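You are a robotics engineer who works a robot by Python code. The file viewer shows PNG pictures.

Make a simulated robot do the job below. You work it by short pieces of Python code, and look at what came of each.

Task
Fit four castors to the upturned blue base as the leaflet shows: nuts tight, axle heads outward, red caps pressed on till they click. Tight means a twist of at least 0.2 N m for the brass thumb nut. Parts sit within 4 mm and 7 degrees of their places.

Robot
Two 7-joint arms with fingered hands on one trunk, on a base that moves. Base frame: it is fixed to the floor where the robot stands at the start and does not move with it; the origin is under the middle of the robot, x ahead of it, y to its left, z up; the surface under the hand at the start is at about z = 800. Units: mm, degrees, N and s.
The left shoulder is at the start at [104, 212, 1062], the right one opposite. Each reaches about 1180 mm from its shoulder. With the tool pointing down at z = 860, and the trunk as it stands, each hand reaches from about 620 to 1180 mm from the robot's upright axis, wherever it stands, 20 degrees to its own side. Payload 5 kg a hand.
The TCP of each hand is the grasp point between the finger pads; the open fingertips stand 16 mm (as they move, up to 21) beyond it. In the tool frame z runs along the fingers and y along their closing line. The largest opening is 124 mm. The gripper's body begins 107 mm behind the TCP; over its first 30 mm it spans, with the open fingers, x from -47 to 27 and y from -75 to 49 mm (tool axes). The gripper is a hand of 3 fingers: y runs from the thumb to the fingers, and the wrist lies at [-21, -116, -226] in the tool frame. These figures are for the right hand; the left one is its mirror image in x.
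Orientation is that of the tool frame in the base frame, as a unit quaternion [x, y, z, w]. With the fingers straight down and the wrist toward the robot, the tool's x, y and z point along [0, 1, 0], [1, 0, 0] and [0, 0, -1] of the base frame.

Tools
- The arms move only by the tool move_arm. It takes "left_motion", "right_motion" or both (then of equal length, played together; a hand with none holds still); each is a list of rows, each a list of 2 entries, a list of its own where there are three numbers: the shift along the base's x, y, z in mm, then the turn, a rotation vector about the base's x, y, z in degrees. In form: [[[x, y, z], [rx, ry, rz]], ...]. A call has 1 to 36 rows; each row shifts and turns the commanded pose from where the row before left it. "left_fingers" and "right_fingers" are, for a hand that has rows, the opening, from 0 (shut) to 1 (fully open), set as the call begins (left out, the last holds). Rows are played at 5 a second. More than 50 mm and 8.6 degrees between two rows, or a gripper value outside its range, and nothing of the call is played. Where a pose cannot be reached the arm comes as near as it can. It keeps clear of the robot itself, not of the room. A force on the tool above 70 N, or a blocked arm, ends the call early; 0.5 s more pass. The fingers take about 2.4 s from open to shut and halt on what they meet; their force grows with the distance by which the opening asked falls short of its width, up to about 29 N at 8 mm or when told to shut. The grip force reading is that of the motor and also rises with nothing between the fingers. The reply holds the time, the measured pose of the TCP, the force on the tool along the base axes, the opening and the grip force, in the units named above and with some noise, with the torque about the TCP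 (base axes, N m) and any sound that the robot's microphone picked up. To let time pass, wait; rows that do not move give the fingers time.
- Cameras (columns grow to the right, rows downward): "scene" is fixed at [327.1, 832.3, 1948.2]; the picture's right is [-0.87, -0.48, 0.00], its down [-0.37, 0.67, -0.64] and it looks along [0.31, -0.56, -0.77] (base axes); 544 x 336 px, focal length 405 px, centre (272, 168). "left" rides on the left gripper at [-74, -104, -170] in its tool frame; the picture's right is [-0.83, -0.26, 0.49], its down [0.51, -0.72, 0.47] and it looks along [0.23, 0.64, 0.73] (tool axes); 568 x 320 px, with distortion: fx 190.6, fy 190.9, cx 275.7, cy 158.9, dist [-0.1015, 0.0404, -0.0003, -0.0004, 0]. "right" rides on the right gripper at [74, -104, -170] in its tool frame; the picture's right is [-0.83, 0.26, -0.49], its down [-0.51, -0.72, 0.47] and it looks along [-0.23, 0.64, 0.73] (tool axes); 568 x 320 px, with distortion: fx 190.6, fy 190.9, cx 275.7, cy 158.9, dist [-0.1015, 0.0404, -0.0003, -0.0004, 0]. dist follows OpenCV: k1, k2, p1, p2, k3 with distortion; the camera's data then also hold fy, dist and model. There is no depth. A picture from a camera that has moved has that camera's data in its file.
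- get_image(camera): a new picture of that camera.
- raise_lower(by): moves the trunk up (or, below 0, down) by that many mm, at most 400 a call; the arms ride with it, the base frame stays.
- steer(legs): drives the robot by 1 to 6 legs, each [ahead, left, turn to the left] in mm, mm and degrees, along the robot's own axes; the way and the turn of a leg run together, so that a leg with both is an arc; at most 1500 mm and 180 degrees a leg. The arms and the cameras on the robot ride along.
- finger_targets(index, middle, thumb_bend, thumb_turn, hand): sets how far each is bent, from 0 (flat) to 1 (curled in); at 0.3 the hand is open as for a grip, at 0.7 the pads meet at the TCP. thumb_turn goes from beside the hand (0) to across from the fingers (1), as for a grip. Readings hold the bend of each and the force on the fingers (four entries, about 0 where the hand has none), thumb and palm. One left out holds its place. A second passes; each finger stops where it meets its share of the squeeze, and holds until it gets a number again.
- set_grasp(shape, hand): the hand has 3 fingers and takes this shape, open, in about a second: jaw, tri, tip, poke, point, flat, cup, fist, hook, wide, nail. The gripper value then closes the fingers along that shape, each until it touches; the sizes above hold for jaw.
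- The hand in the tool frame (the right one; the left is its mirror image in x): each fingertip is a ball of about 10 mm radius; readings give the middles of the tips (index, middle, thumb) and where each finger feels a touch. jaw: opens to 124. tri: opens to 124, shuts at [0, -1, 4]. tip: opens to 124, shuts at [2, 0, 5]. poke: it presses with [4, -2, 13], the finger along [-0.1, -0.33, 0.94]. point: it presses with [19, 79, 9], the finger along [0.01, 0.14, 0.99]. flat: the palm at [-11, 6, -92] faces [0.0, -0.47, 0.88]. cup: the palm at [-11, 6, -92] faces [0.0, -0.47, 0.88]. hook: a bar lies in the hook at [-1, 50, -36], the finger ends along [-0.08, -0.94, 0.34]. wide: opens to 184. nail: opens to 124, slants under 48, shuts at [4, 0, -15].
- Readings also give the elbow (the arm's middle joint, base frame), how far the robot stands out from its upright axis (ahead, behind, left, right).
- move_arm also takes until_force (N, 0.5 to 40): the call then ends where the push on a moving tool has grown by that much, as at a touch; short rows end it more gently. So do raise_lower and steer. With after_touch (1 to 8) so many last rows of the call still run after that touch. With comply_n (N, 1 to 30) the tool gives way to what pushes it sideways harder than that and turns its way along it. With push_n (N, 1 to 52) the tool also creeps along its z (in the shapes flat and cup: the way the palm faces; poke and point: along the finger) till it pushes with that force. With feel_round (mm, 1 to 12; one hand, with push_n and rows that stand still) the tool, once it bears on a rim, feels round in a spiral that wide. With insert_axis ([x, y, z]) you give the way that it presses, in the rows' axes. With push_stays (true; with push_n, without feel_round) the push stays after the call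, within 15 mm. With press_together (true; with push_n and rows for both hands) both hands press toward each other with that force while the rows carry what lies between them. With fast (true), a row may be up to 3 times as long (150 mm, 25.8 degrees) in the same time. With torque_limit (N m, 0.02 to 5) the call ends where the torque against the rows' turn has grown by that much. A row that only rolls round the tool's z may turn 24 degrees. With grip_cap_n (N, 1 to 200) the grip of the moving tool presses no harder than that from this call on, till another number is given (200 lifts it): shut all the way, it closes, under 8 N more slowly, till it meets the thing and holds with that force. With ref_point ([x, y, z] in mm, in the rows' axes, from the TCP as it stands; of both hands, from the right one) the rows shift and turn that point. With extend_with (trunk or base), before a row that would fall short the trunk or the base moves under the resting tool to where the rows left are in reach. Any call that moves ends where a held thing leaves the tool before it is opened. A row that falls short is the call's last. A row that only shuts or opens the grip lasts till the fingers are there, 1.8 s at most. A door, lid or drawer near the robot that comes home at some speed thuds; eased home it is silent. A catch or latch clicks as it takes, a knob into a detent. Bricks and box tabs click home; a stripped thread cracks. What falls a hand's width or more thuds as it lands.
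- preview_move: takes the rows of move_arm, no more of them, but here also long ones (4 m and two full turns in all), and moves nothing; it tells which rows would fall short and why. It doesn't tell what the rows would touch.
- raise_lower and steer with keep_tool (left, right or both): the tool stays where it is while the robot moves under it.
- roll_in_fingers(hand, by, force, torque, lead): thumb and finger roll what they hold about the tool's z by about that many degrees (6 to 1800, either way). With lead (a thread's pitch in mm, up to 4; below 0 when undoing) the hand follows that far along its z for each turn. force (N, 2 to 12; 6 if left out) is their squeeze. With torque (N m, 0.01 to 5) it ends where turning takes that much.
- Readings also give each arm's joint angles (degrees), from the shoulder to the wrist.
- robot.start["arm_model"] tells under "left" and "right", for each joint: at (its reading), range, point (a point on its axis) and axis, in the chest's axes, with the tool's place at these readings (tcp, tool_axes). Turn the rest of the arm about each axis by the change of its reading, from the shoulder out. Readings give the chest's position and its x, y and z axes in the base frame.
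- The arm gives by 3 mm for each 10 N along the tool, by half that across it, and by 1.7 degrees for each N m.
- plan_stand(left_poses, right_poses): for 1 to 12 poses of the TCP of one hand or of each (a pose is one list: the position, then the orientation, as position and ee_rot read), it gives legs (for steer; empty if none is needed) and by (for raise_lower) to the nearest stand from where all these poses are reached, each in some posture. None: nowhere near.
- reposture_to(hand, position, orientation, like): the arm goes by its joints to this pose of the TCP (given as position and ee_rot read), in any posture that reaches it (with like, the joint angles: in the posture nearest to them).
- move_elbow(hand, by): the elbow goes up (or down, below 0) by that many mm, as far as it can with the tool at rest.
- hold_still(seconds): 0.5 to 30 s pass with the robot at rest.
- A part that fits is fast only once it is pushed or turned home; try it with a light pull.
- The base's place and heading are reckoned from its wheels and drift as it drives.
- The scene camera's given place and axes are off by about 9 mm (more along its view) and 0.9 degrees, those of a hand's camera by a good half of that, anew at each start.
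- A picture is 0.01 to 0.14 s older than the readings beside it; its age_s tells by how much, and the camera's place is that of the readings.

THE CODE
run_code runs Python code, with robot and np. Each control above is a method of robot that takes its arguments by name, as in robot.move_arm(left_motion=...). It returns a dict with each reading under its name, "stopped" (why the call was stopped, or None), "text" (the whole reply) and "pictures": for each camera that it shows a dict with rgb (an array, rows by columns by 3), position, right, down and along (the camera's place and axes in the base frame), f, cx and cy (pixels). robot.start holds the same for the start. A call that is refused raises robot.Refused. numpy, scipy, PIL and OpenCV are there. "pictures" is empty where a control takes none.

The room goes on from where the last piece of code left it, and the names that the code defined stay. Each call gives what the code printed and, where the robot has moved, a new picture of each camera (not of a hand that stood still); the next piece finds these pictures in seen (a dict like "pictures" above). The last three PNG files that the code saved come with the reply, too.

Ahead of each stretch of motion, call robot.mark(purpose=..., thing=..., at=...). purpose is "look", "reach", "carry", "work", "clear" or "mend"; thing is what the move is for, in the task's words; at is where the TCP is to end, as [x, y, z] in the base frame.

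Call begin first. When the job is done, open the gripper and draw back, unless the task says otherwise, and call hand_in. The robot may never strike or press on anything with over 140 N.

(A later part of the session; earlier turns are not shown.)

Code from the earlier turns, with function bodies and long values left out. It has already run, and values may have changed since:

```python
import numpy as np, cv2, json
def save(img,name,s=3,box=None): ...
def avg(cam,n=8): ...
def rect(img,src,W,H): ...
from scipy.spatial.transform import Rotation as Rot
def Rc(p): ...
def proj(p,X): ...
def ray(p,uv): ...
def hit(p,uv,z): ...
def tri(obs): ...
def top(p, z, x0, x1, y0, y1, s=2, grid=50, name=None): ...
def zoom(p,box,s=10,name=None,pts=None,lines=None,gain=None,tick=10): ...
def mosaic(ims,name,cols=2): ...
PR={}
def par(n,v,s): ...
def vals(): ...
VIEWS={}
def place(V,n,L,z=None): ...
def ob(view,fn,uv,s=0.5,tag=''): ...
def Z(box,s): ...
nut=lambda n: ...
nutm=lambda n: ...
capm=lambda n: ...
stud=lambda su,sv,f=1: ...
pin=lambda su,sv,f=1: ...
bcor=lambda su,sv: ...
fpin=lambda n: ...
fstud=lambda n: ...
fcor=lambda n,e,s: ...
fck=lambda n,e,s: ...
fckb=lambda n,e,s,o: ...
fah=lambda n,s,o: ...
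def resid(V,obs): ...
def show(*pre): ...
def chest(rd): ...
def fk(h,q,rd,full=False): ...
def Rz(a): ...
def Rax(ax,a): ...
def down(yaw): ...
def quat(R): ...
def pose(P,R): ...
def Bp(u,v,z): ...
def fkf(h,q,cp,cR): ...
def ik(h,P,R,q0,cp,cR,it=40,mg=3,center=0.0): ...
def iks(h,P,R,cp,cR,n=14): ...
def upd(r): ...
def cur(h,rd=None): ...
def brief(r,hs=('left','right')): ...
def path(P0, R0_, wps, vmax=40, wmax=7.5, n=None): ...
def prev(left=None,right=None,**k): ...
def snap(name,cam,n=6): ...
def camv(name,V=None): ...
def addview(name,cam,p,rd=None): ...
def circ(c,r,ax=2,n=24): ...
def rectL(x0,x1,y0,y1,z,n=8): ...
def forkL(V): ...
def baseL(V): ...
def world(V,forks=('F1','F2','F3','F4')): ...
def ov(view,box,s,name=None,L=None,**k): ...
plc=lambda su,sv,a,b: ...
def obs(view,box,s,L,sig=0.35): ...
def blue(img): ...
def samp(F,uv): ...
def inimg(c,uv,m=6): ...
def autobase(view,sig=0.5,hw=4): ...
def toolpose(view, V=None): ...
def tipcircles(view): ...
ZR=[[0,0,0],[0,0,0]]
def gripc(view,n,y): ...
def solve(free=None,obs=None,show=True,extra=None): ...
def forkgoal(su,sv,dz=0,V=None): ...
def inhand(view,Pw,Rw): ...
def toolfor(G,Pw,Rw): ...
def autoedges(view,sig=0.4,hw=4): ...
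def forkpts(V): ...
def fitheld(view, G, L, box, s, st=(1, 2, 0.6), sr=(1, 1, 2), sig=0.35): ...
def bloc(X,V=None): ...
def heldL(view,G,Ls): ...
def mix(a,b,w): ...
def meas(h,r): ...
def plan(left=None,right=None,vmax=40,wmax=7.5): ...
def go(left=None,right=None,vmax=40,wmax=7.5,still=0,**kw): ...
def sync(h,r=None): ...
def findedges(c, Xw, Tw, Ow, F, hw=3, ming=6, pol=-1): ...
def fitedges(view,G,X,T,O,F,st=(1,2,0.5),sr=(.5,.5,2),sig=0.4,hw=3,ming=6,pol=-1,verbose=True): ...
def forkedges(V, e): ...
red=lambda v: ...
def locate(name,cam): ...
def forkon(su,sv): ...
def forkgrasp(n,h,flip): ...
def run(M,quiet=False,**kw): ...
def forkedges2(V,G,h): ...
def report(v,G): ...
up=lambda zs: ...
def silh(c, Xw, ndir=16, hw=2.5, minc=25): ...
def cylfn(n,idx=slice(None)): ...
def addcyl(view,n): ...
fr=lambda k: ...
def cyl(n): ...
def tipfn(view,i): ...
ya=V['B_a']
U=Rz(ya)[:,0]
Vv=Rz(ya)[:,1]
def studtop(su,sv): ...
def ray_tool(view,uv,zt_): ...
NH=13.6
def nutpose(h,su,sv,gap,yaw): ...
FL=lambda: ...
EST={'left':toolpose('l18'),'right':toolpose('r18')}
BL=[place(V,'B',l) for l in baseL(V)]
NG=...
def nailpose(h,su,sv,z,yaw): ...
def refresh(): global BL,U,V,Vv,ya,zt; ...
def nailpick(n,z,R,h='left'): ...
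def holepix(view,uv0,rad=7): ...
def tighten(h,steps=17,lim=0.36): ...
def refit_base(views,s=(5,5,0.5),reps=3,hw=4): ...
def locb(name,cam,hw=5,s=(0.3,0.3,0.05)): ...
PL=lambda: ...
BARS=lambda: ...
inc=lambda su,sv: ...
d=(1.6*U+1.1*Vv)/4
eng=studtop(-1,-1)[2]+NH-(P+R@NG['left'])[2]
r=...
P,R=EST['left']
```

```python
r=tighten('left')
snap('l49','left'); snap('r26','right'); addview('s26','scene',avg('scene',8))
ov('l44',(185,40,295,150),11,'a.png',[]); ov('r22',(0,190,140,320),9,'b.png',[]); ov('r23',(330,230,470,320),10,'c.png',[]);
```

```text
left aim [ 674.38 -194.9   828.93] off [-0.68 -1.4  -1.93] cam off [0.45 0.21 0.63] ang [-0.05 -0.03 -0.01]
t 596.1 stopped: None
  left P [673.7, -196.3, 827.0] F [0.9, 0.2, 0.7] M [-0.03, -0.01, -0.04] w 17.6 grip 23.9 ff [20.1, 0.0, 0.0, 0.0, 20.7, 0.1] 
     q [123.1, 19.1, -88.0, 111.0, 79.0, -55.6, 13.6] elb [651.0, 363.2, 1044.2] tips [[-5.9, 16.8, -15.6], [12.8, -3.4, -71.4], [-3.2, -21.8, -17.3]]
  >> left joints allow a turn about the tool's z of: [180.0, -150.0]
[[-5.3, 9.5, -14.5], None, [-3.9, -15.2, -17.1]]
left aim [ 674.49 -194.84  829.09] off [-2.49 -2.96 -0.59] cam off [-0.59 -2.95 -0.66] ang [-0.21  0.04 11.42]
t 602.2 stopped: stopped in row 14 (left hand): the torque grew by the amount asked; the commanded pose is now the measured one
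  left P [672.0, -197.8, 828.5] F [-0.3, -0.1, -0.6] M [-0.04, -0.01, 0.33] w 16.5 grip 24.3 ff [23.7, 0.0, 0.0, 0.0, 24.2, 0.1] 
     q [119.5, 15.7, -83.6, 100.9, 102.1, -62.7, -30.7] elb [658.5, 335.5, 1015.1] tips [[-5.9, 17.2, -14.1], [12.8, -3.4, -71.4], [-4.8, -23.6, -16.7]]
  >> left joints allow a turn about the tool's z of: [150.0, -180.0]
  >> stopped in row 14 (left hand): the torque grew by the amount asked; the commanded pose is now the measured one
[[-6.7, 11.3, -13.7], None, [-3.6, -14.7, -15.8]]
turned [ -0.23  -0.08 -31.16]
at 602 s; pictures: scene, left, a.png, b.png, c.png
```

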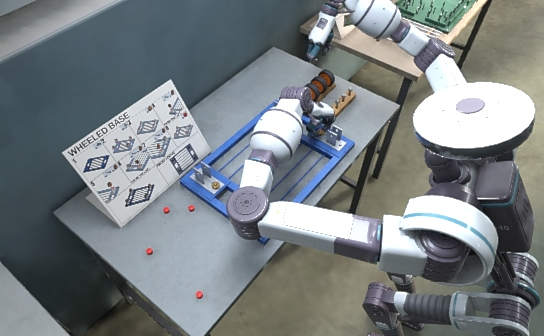

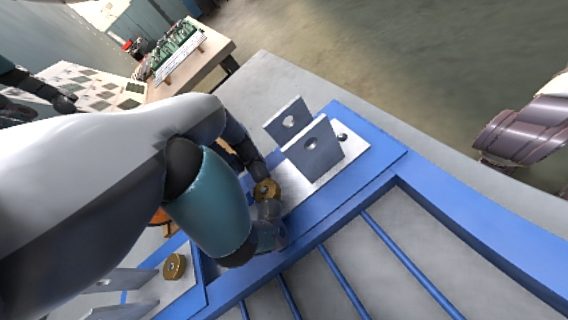

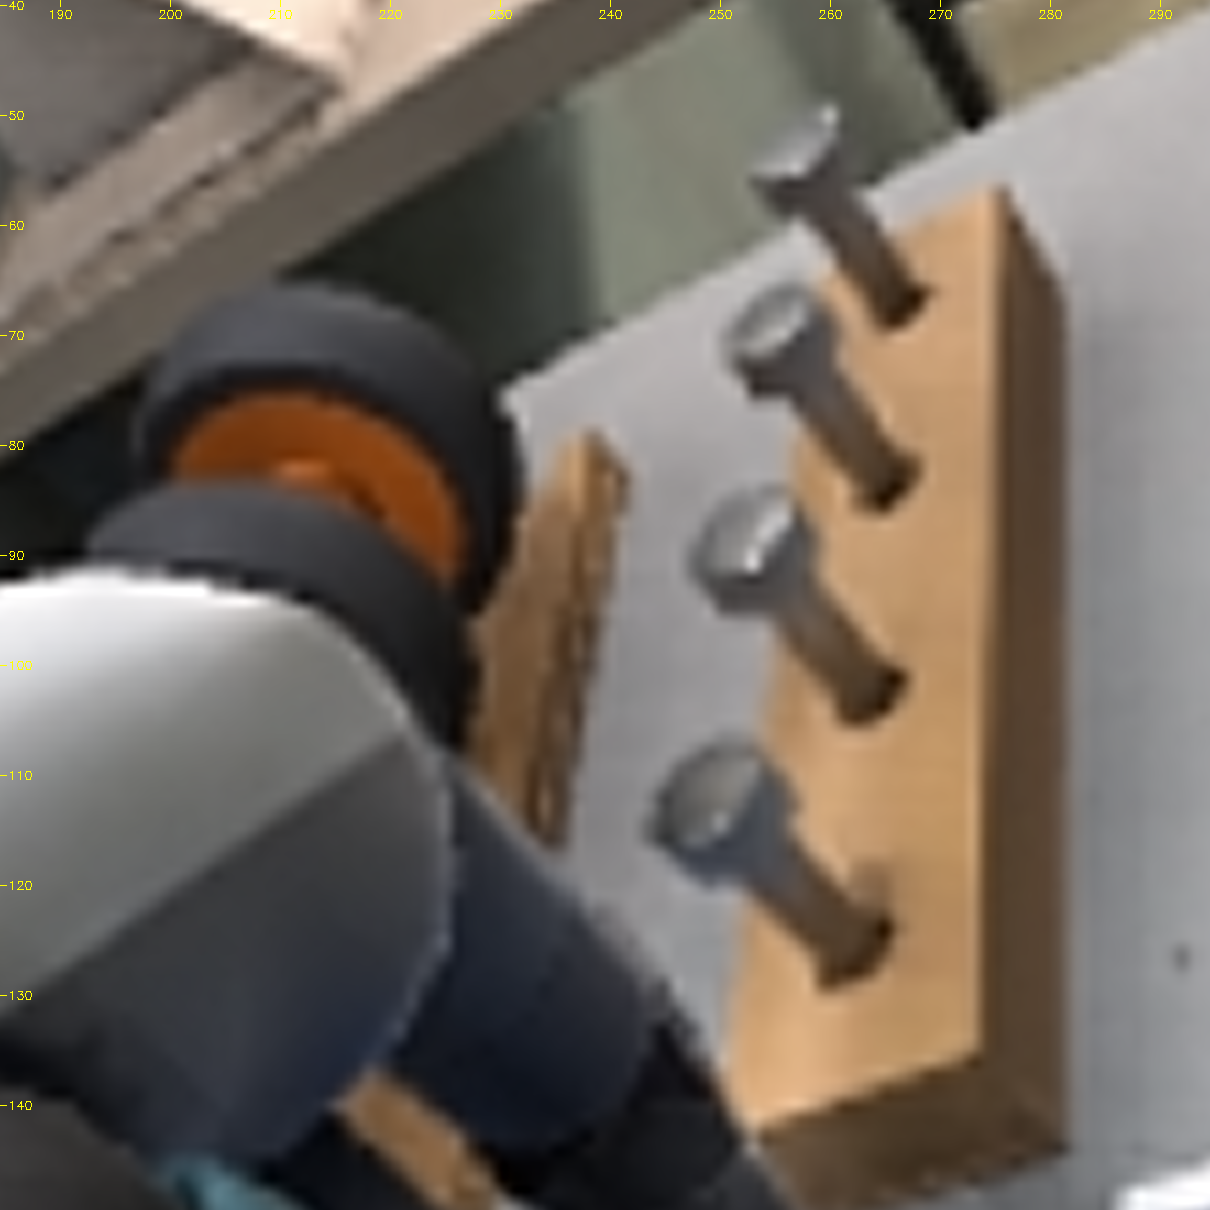

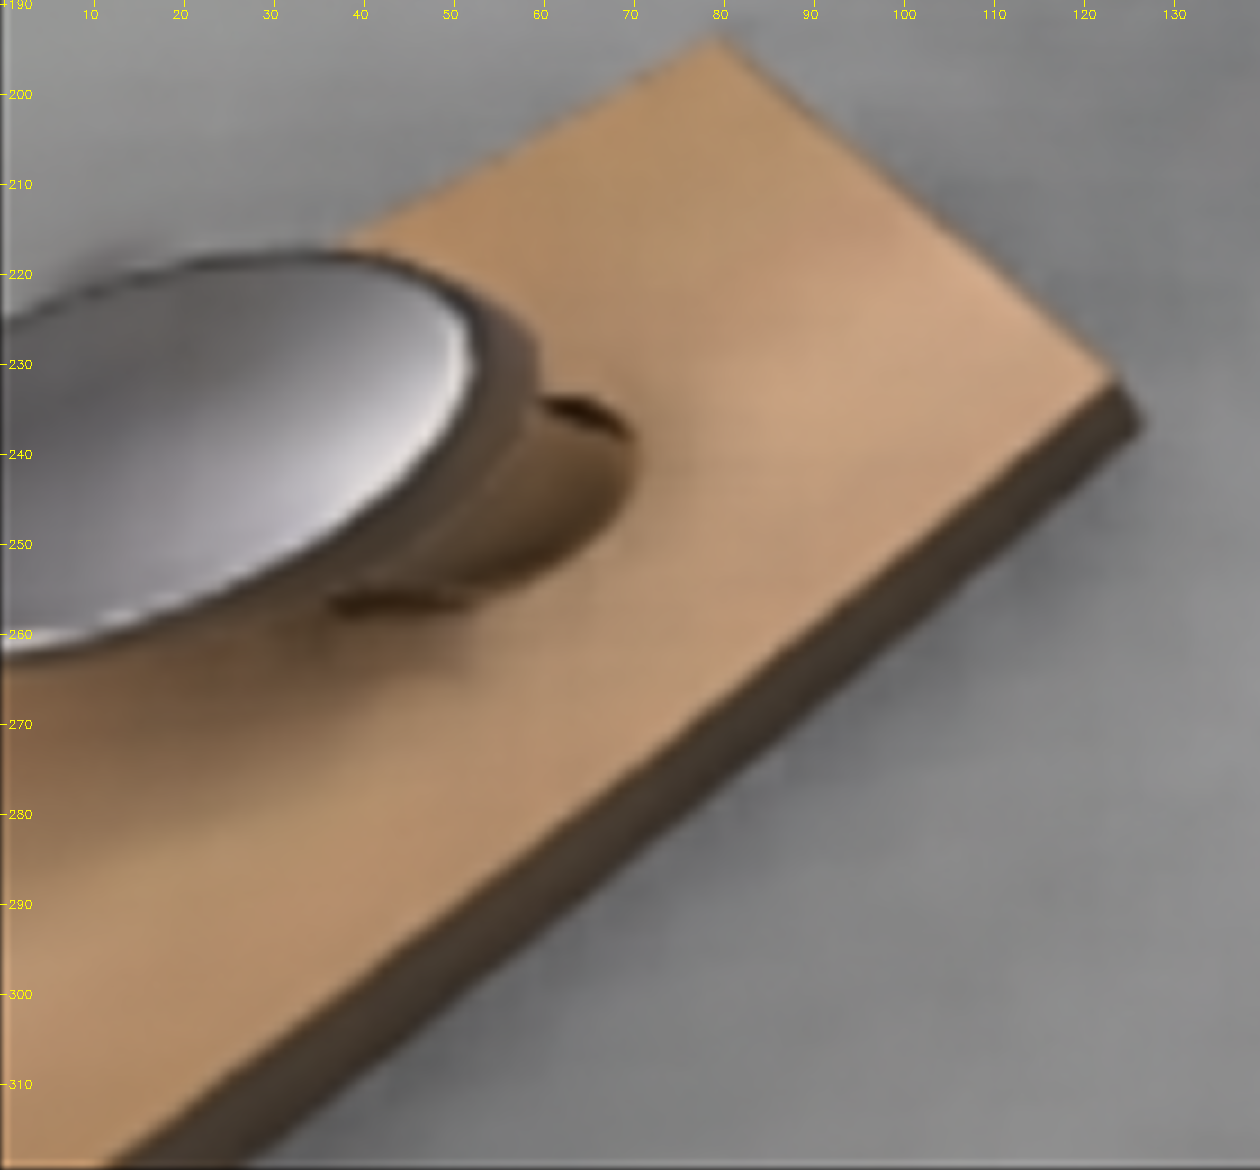

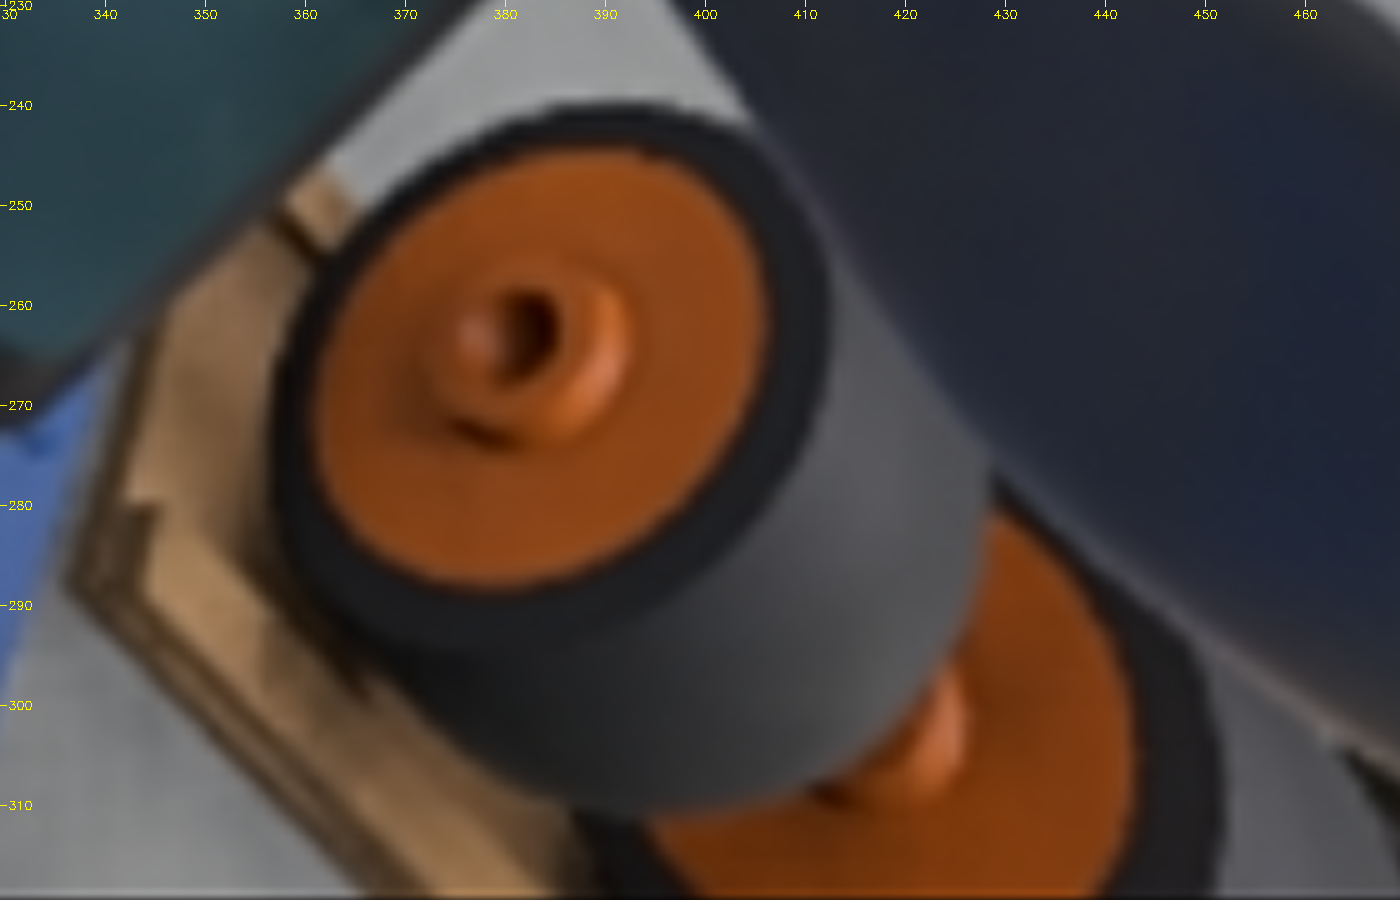

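```python
snap('s27','scene'); snap('r27','right'); snap('l50','left')
for v in ['s27','r27','l50']:
    c=camv(v); H,W=c['rgb'].shape[:2]
    zoom(c,(0,0,W,H),3,v+'.png',tick=50)
print({k:round(v,2) for k,v in vals().items() if not k.startswith('v')})
```

```text
{'scene_t0': np.float64(-1.68), 'scene_r0': np.float64(0.61), 'scene_t1': np.float64(4.26), 'scene_r1': np.float64(-0.66), 'scene_t2': np.float64(1.36), 'scene_r2': np.float64(-0.13), 'left_t0': np.float64(1.25), 'left_r0': np.float64(0.55), 'left_t1': np.float64(1.3), 'left_r1': np.float64(-0.56), 'left_t2': np.float64(9.28), 'left_r2': np.float64(-0.39), 'right_t0': np.float64(-3.17), 'right_r0': np.float64(0.31), 'right_t1': np.float64(-5.17), 'right_r1': np.float64(-0.29), 'right_t2': np.float64(6.38), 'right_r2': np.float64(-0.13), 'zt': np.float64(801.01), 'B_x': np.float64(773.16), 'B_y': np.float64(6.24), 'B_a': np.float64(-10.2), 'F1_x': np.float64(723.19), 'F1_y': np.float64(431.36), 'F1_a': np.float64(91.56), 'F2_x': np.float64(838.34), 'F2_y': np.float64(466.53), 'F2_a': np.float64(-87.83), 'F3_x': np.float64(1068.97), 'F3_y': np.float64(-163.12), 'F3_a': np.float64(160.72), 'F4_x': np.float64(1003.06), 'F4_y': np.float64(-348.91), 'F4_a': np.float64(212.66), 'BU': np.float64(189.95), 'BV': np.float64(269.89), 'BH': np.float64(24.46), 'PT': np.float64(3.21), 'SU': np.float64(67.13), 'SV': np.float64(214.75), 'PU': np.float64(157.13), 'SH': np.float64(19.78), 'PH': np.float64(8.35), 'FT': np.float64(3.97), 'FW': np.float64(25.92), 'FP': np.float64(32.14), 'FS': np.float64(57.99), 'FE1': np.float64(42.96), 'FE2': np.float64(73.81), 'CW': np.float64(19.79), 'CH': np.float64(62.97), 'CO': np.float64(18.9), 'CT': np.float64(3.57), 'AH': np.float64(50.51), 'NH': np.float64(13.54), 'KH': np.float64(12.12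), 'N1_x': np.float64(835.14), 'N1_y': np.float64(354.28), 'N2_x': np.float64(901.96), 'N2_y': np.float64(388.69), 'N3_x': np.float64(980.12), 'N3_y': np.float64(460.04), 'N4_x': np.float64(1051.75), 'N4_y': np.float64(-36.35), 'C1_x': np.float64(912.65), 'C1_y': np.float64(303.35), 'C2_x': np.float64(980.83), 'C2_y': np.float64(349.62), 'C3_x': np.float64(933.47), 'C3_y': np.float64(495.11), 'C4_x': np.float64(718.06), 'C4_y': np.float64(534.91), 'od_x': np.float64(-1.25), 'od_y': np.float64(-1.23), 'od_a': np.float64(0.01), 'PLU0': np.float64(45.65), 'PLU1': np.float64(185.46), 'PLV0': np.float64(165.32), 'PLV1': np.float64(264.27), 'BSP': np.float64(50.04), 'BZ': np.float64(3.1), 'IU': np.float64(165.27), 'IV': np.float64(157.69), 'WV2': np.float64(245.03), 'FZ': np.float64(-0.0), 'NR': np.float64(14.0), 'KR': np.float64(10.0), 'NZ0': np.float64(0.5), 'NHs': np.float64(12.0)}
at 602 s; pictures: s27.png, r27.png, l50.png
```

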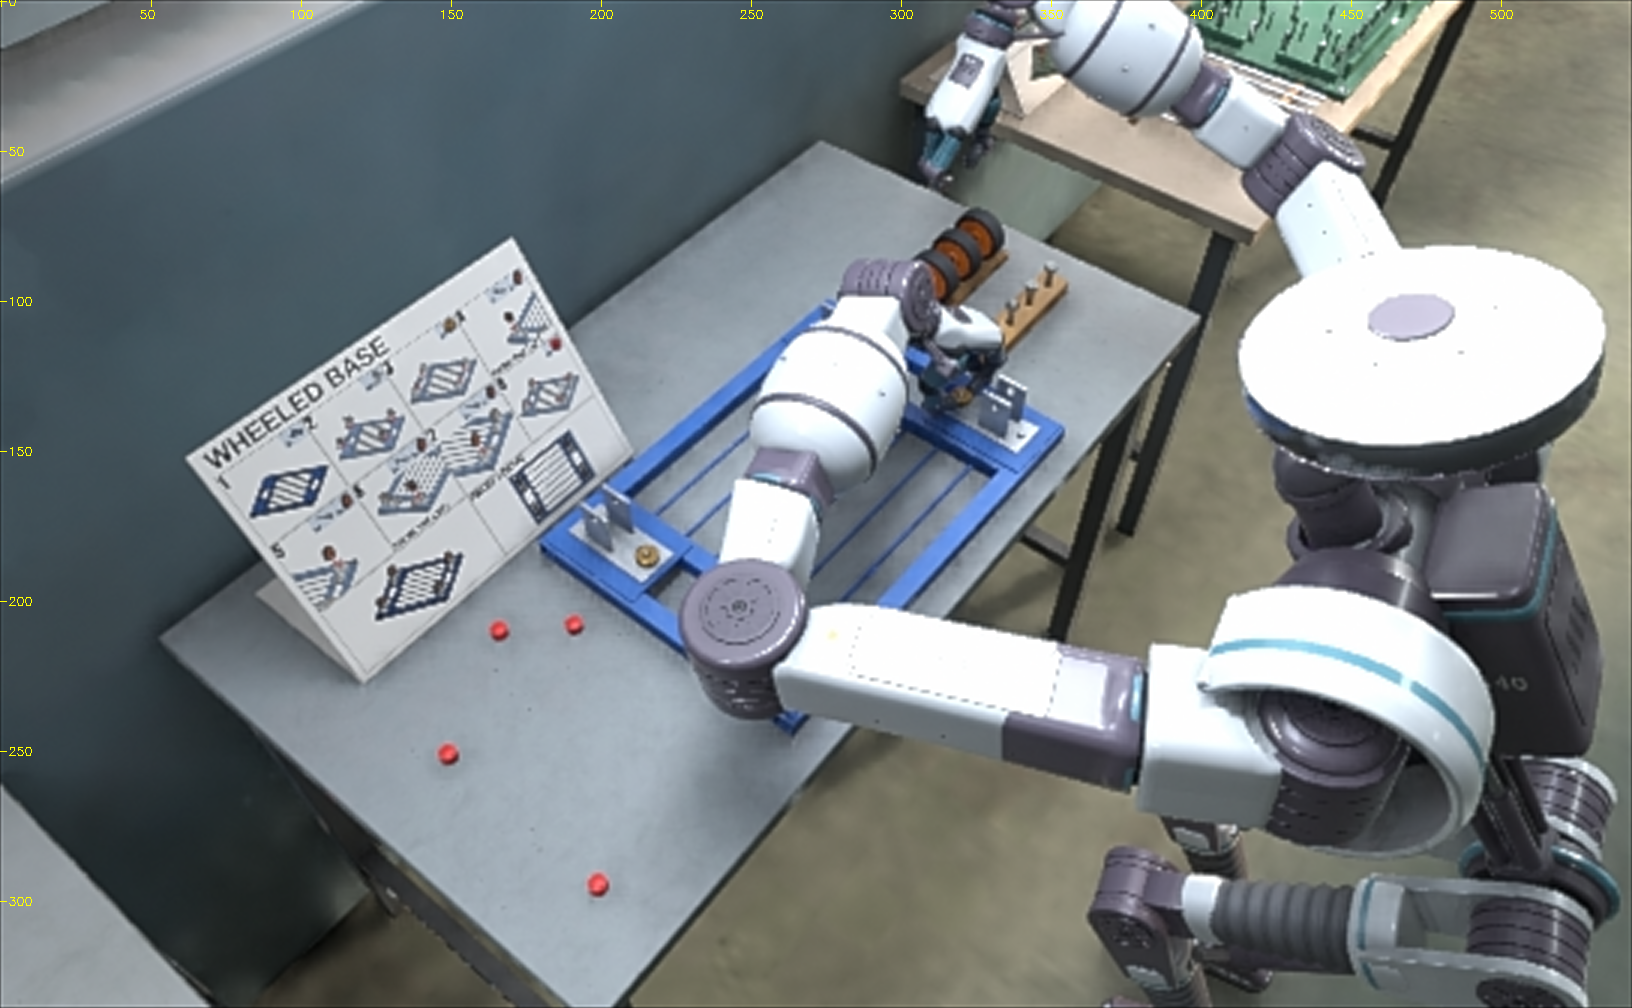

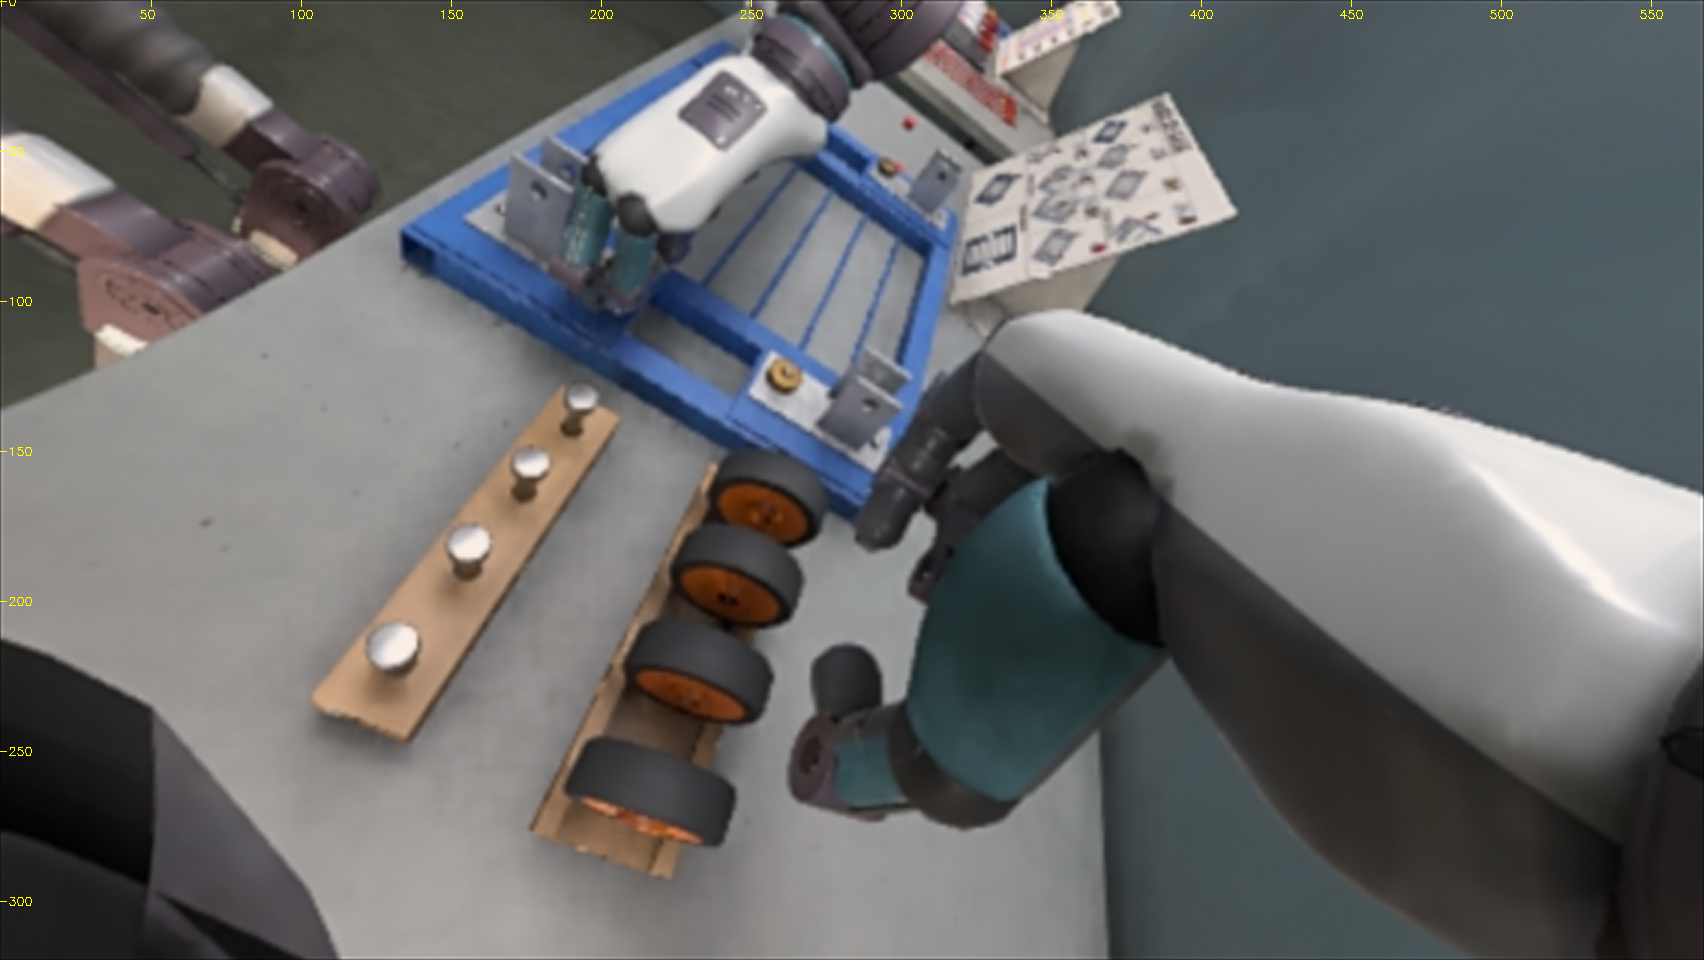

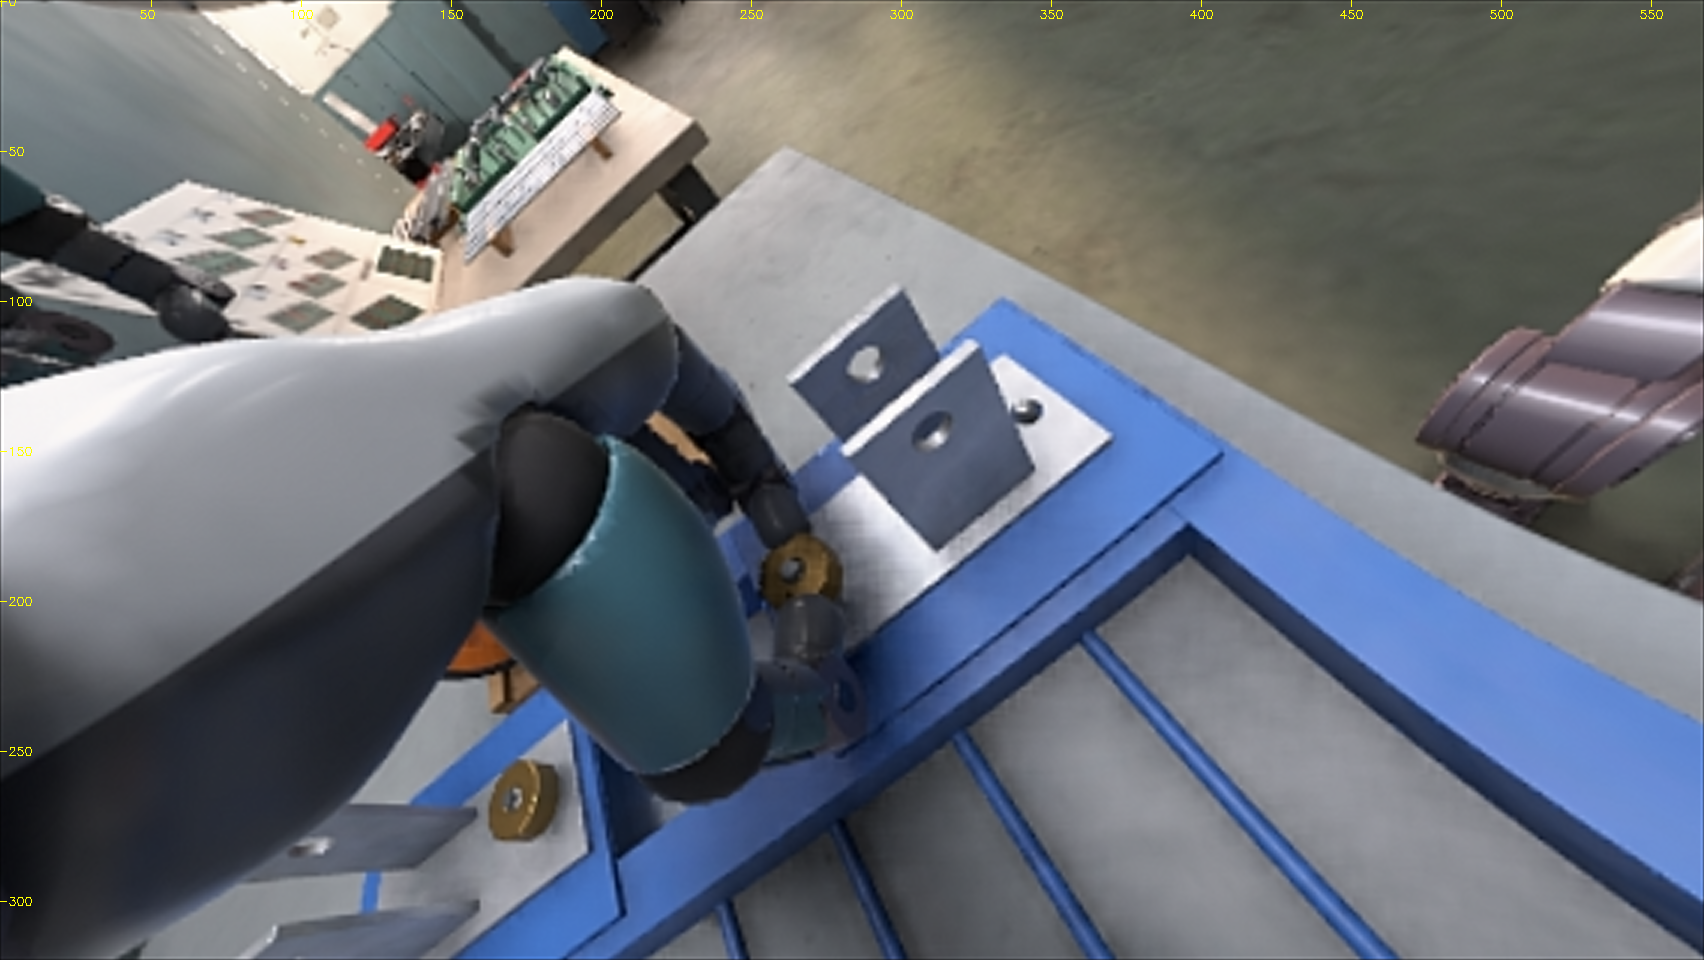

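```python
A0=np.array([[683,-320,857],[675,-370,857],[666,-418,857],[659,-469,857.]])
for v in VIEWS:
    c=camv(v); u=proj(c,A0); H,W=c['rgb'].shape[:2]
    if ((u[:,0]>0)&(u[:,0]<W)&(u[:,1]>0)&(u[:,1]<H)).any() and VIEWS[v]['cam']!='scene':
        print(v,np.round(c['position']),np.round(u).tolist())
zoom(camv('r27'),(90,120,230,255),8,'a.png')
zoom(camv('r27'),(170,140,290,300),7,'b.png',gain=1)
zoom(camv('l44'),(185,40,310,140),11,'c.png')
```

```text
r0 [ 494. -302. 1219.] [[219.0, 179.0], [239.0, 193.0], [257.0, 207.0], [276.0, 221.0]]
r1 [ 585. -272. 1218.] [[213.0, 227.0], [236.0, 242.0], [256.0, 257.0], [278.0, 270.0]]
l5 [ 874.  320. 1118.] [[283.0, 33.0], [279.0, 29.0], [275.0, 25.0], [271.0, 22.0]]
r5 [ 766. -303. 1128.] [[35.0, 287.0], [-161.0, 451.0], [-1489.0, 1534.0], [-21691.0, 19830.0]]
l6 [ 875.  318. 1066.] [[270.0, 17.0], [266.0, 14.0], [263.0, 10.0], [259.0, 8.0]]
l7 [ 875.  316. 1047.] [[268.0, 8.0], [264.0, 4.0], [260.0, 1.0], [257.0, -1.0]]
l8 [ 876.  314. 1047.] [[267.0, 6.0], [263.0, 3.0], [260.0, -0.0], [256.0, -3.0]]
l9 [ 877.  315. 1047.] [[268.0, 7.0], [264.0, 3.0], [261.0, 0.0], [257.0, -2.0]]
l11 [ 629.  356. 1069.] [[212.0, 69.0], [211.0, 63.0], [211.0, 58.0], [210.0, 53.0]]
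l12 [ 626.  350. 1068.] [[206.0, 65.0], [206.0, 59.0], [205.0, 54.0], [204.0, 49.0]]
l13 [ 629.  349. 1047.] [[196.0, 59.0], [195.0, 53.0], [195.0, 48.0], [194.0, 43.0]]
l14 [ 631.  349. 1123.] [[213.0, 77.0], [212.0, 70.0], [211.0, 64.0], [209.0, 59.0]]
l18 [ 801.  312. 1037.] [[282.0, 1.0], [279.0, -4.0], [278.0, -8.0], [275.0, -12.0]]
r18 [ 717. -299. 1041.] [[74.0, 300.0], [-307.0, 659.0], [-12650.0, 12710.0], [-20004787.0, 21725234.0]]
l24 [ 819.  325. 1009.] [[249.0, 13.0], [247.0, 9.0], [244.0, 6.0], [242.0, 4.0]]
l32 [866. 338. 988.] [[191.0, 51.0], [188.0, 50.0], [185.0, 49.0], [182.0, 48.0]]
r19 [ 718. -299. 1041.] [[74.0, 299.0], [-305.0, 655.0], [-12243.0, 12277.0], [-16624831.0, 18002340.0]]
r20 [ 718. -298. 1032.] [[66.0, 304.0], [-451.0, 787.0], [-25314.0, 25323.0], [-888452872.0, 981155754.0]]
r21 [ 721. -299. 1021.] [[49.0, 306.0], [-799.0, 1044.0], [-82618.0, 78491.0], [-10000.0, -10000.0]]
r22 [ 741. -311.  996.] [[22.0, 240.0], [-1573.0, 1035.0], [-794231.0, 454632.0], [-10000.0, -10000.0]]
l33 [ 782.  326. 1066.] [[294.0, 5.0], [292.0, -0.0], [290.0, -5.0], [288.0, -10.0]]
r24 [ 743. -325. 1028.] [[79.0, 222.0], [-166.0, 356.0], [-6245.0, 3607.0], [-5133956.0, 3121921.0]]
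r25 [ 706. -522. 1133.] [[194.0, 134.0], [177.0, 156.0], [156.0, 182.0], [132.0, 217.0]]
l43 [ 585. -110. 1011.] [[251.0, 115.0], [253.0, 92.0], [256.0, 73.0], [258.0, 57.0]]
l44 [ 588. -110. 1005.] [[250.0, 112.0], [253.0, 89.0], [256.0, 70.0], [258.0, 54.0]]
l45 [ 584. -110. 1006.] [[247.0, 114.0], [250.0, 91.0], [253.0, 72.0], [254.0, 56.0]]
l46 [ 585. -108. 1005.] [[247.0, 113.0], [250.0, 89.0], [253.0, 71.0], [255.0, 55.0]]
l47 [ 587. -109.  995.] [[243.0, 109.0], [247.0, 86.0], [250.0, 67.0], [252.0, 51.0]]
l48 [ 588. -109.  991.] [[242.0, 107.0], [246.0, 83.0], [250.0, 65.0], [252.0, 49.0]]
l49 [644. -79. 990.] [[207.0, 140.0], [201.0, 123.0], [197.0, 109.0], [192.0, 99.0]]
r26 [ 706. -522. 1133.] [[193.0, 133.0], [177.0, 156.0], [156.0, 181.0], [131.0, 217.0]]
r27 [ 706. -522. 1133.] [[193.0, 133.0], [177.0, 156.0], [156.0, 181.0], [131.0, 217.0]]
l50 [644. -79. 990.] [[207.0, 140.0], [201.0, 123.0], [197.0, 109.0], [192.0, 99.0]]
at 602 s; pictures: a.png, b.png, c.png
```

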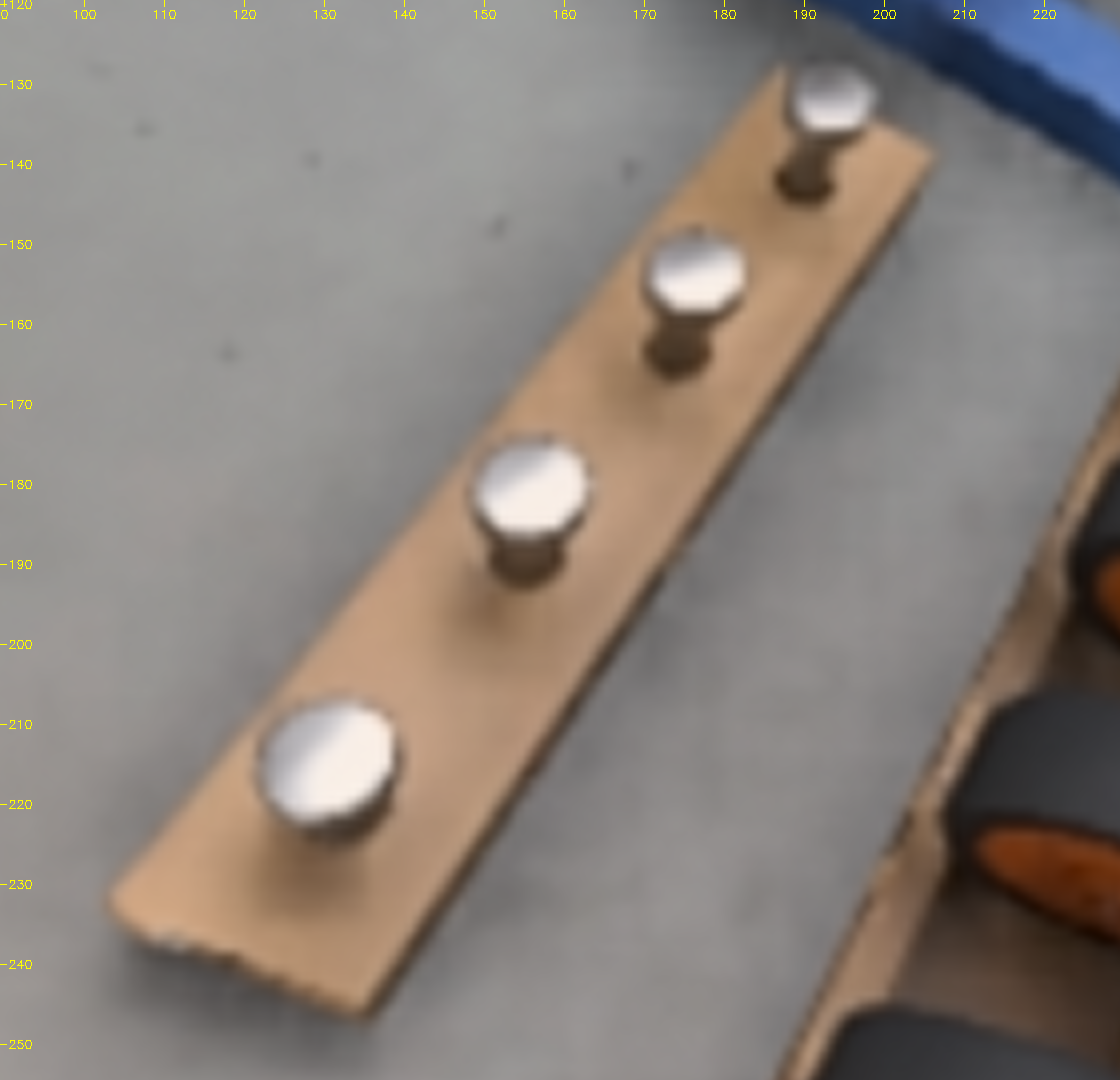

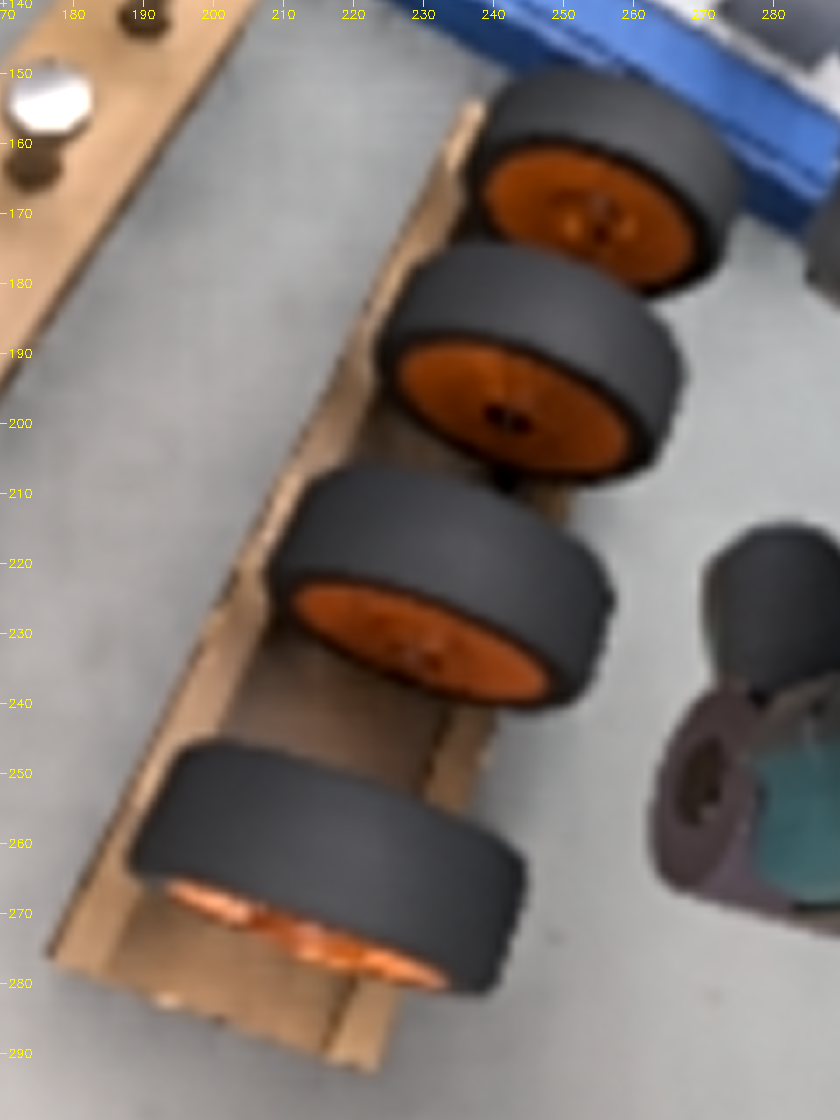

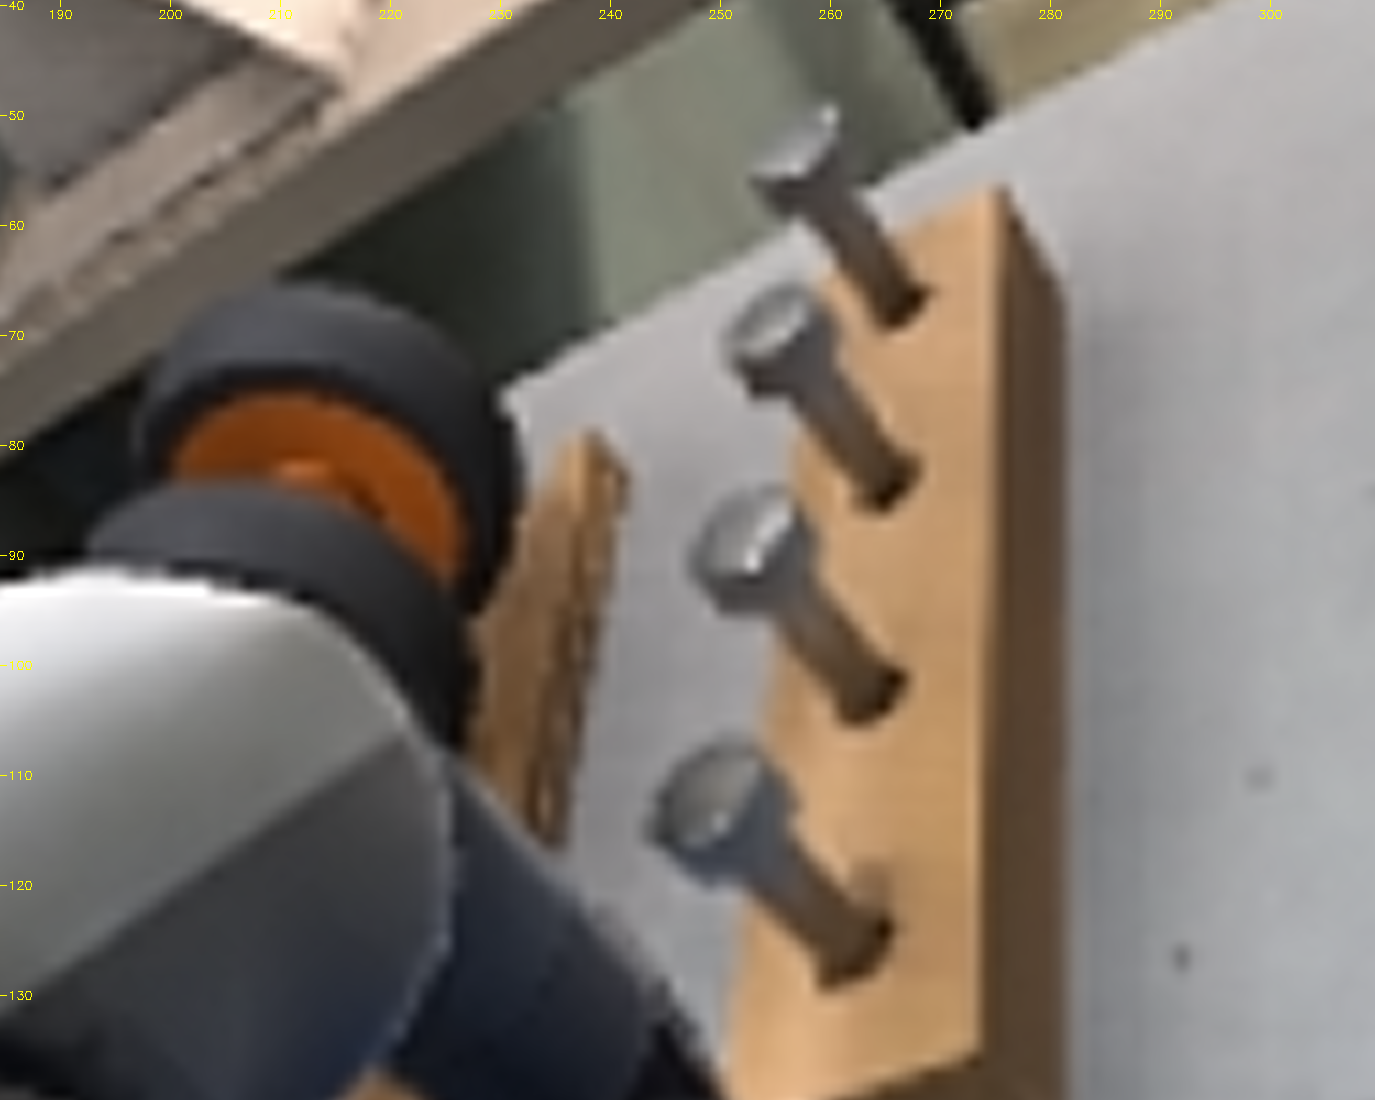

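```python
np.set_printoptions(precision=2,suppress=True,linewidth=160)
z1=Z((90,120),8); z2=Z((185,40),11)
hr=[(832,98),(696,272),(531,486),(329,762)]; hl=[(712,788),(745,538),(772,322),(795,146)]
for a,b in zip(hr,hl):
    print(tri([(camv('r27'),z1(*a)),(camv('l44'),z2(*b))]))
hr=[(804,182),(677,352),(526,556)]; hl=[(853,948),(866,692),(884,480),(895,302)]
for a,b in zip(hr,hl):
    print('hole',tri([(camv('r27'),z1(*a)),(camv('l44'),z2(*b))]))
print([ (k,round(PR[k][0],2)) for k in PR if k.startswith(('vr27','vr26','vr25','vl44'))])
ims=[]
for v,box in [('r24',(30,180,130,280)),('r22',(0,190,100,290)),('r1',(195,205,295,305)),('r18',(20,230,120,330)),('l43',(220,40,320,140)),('r0',(200,150,300,250))]:
    ims.append(zoom(camv(v),box,6))
mosaic(ims,'a.png',3)
```

```text
(array([ 682.42, -319.21,  860.02]), [array([0., 0.]), array([ 0., -0.])])
(array([ 674.42, -368.02,  859.44]), [array([0.4, 0. ]), array([ 0.3, -0.2])])
(array([ 666.06, -417.53,  860.18]), [array([0.5, 0. ]), array([ 0.3, -0.2])])
(array([ 658.29, -467.49,  860.18]), [array([0.4, 0. ]), array([ 0.2, -0.2])])
hole (array([ 682.35, -318.75,  826.71]), [array([0.3, 0. ]), array([ 0.3, -0.2])])
hole (array([ 674.49, -368.64,  827.26]), [array([0.6, 0. ]), array([ 0.5, -0.3])])
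hole (array([ 666.08, -417.93,  827.39]), [array([0.7, 0. ]), array([ 0.4, -0.3])])
[('vr25_t0', 0.0), ('vr25_r0', 0.0), ('vr25_t1', 0.0), ('vr25_r1', 0.0), ('vr25_t2', 0.0), ('vr25_r2', 0.0), ('vl44_t0', np.float64(0.33)), ('vl44_r0', np.float64(-0.01)), ('vl44_t1', np.float64(-0.31)), ('vl44_r1', np.float64(-0.0)), ('vl44_t2', np.float64(0.29)), ('vl44_r2', np.float64(0.01)), ('vr26_t0', 0.0), ('vr26_r0', 0.0), ('vr26_t1', 0.0), ('vr26_r1', 0.0), ('vr26_t2', 0.0), ('vr26_r2', 0.0), ('vr27_t0', 0.0), ('vr27_r0', 0.0), ('vr27_t1', 0.0), ('vr27_r1', 0.0), ('vr27_t2', 0.0), ('vr27_r2', 0.0)]
at 602 s; pictures: a.png
```

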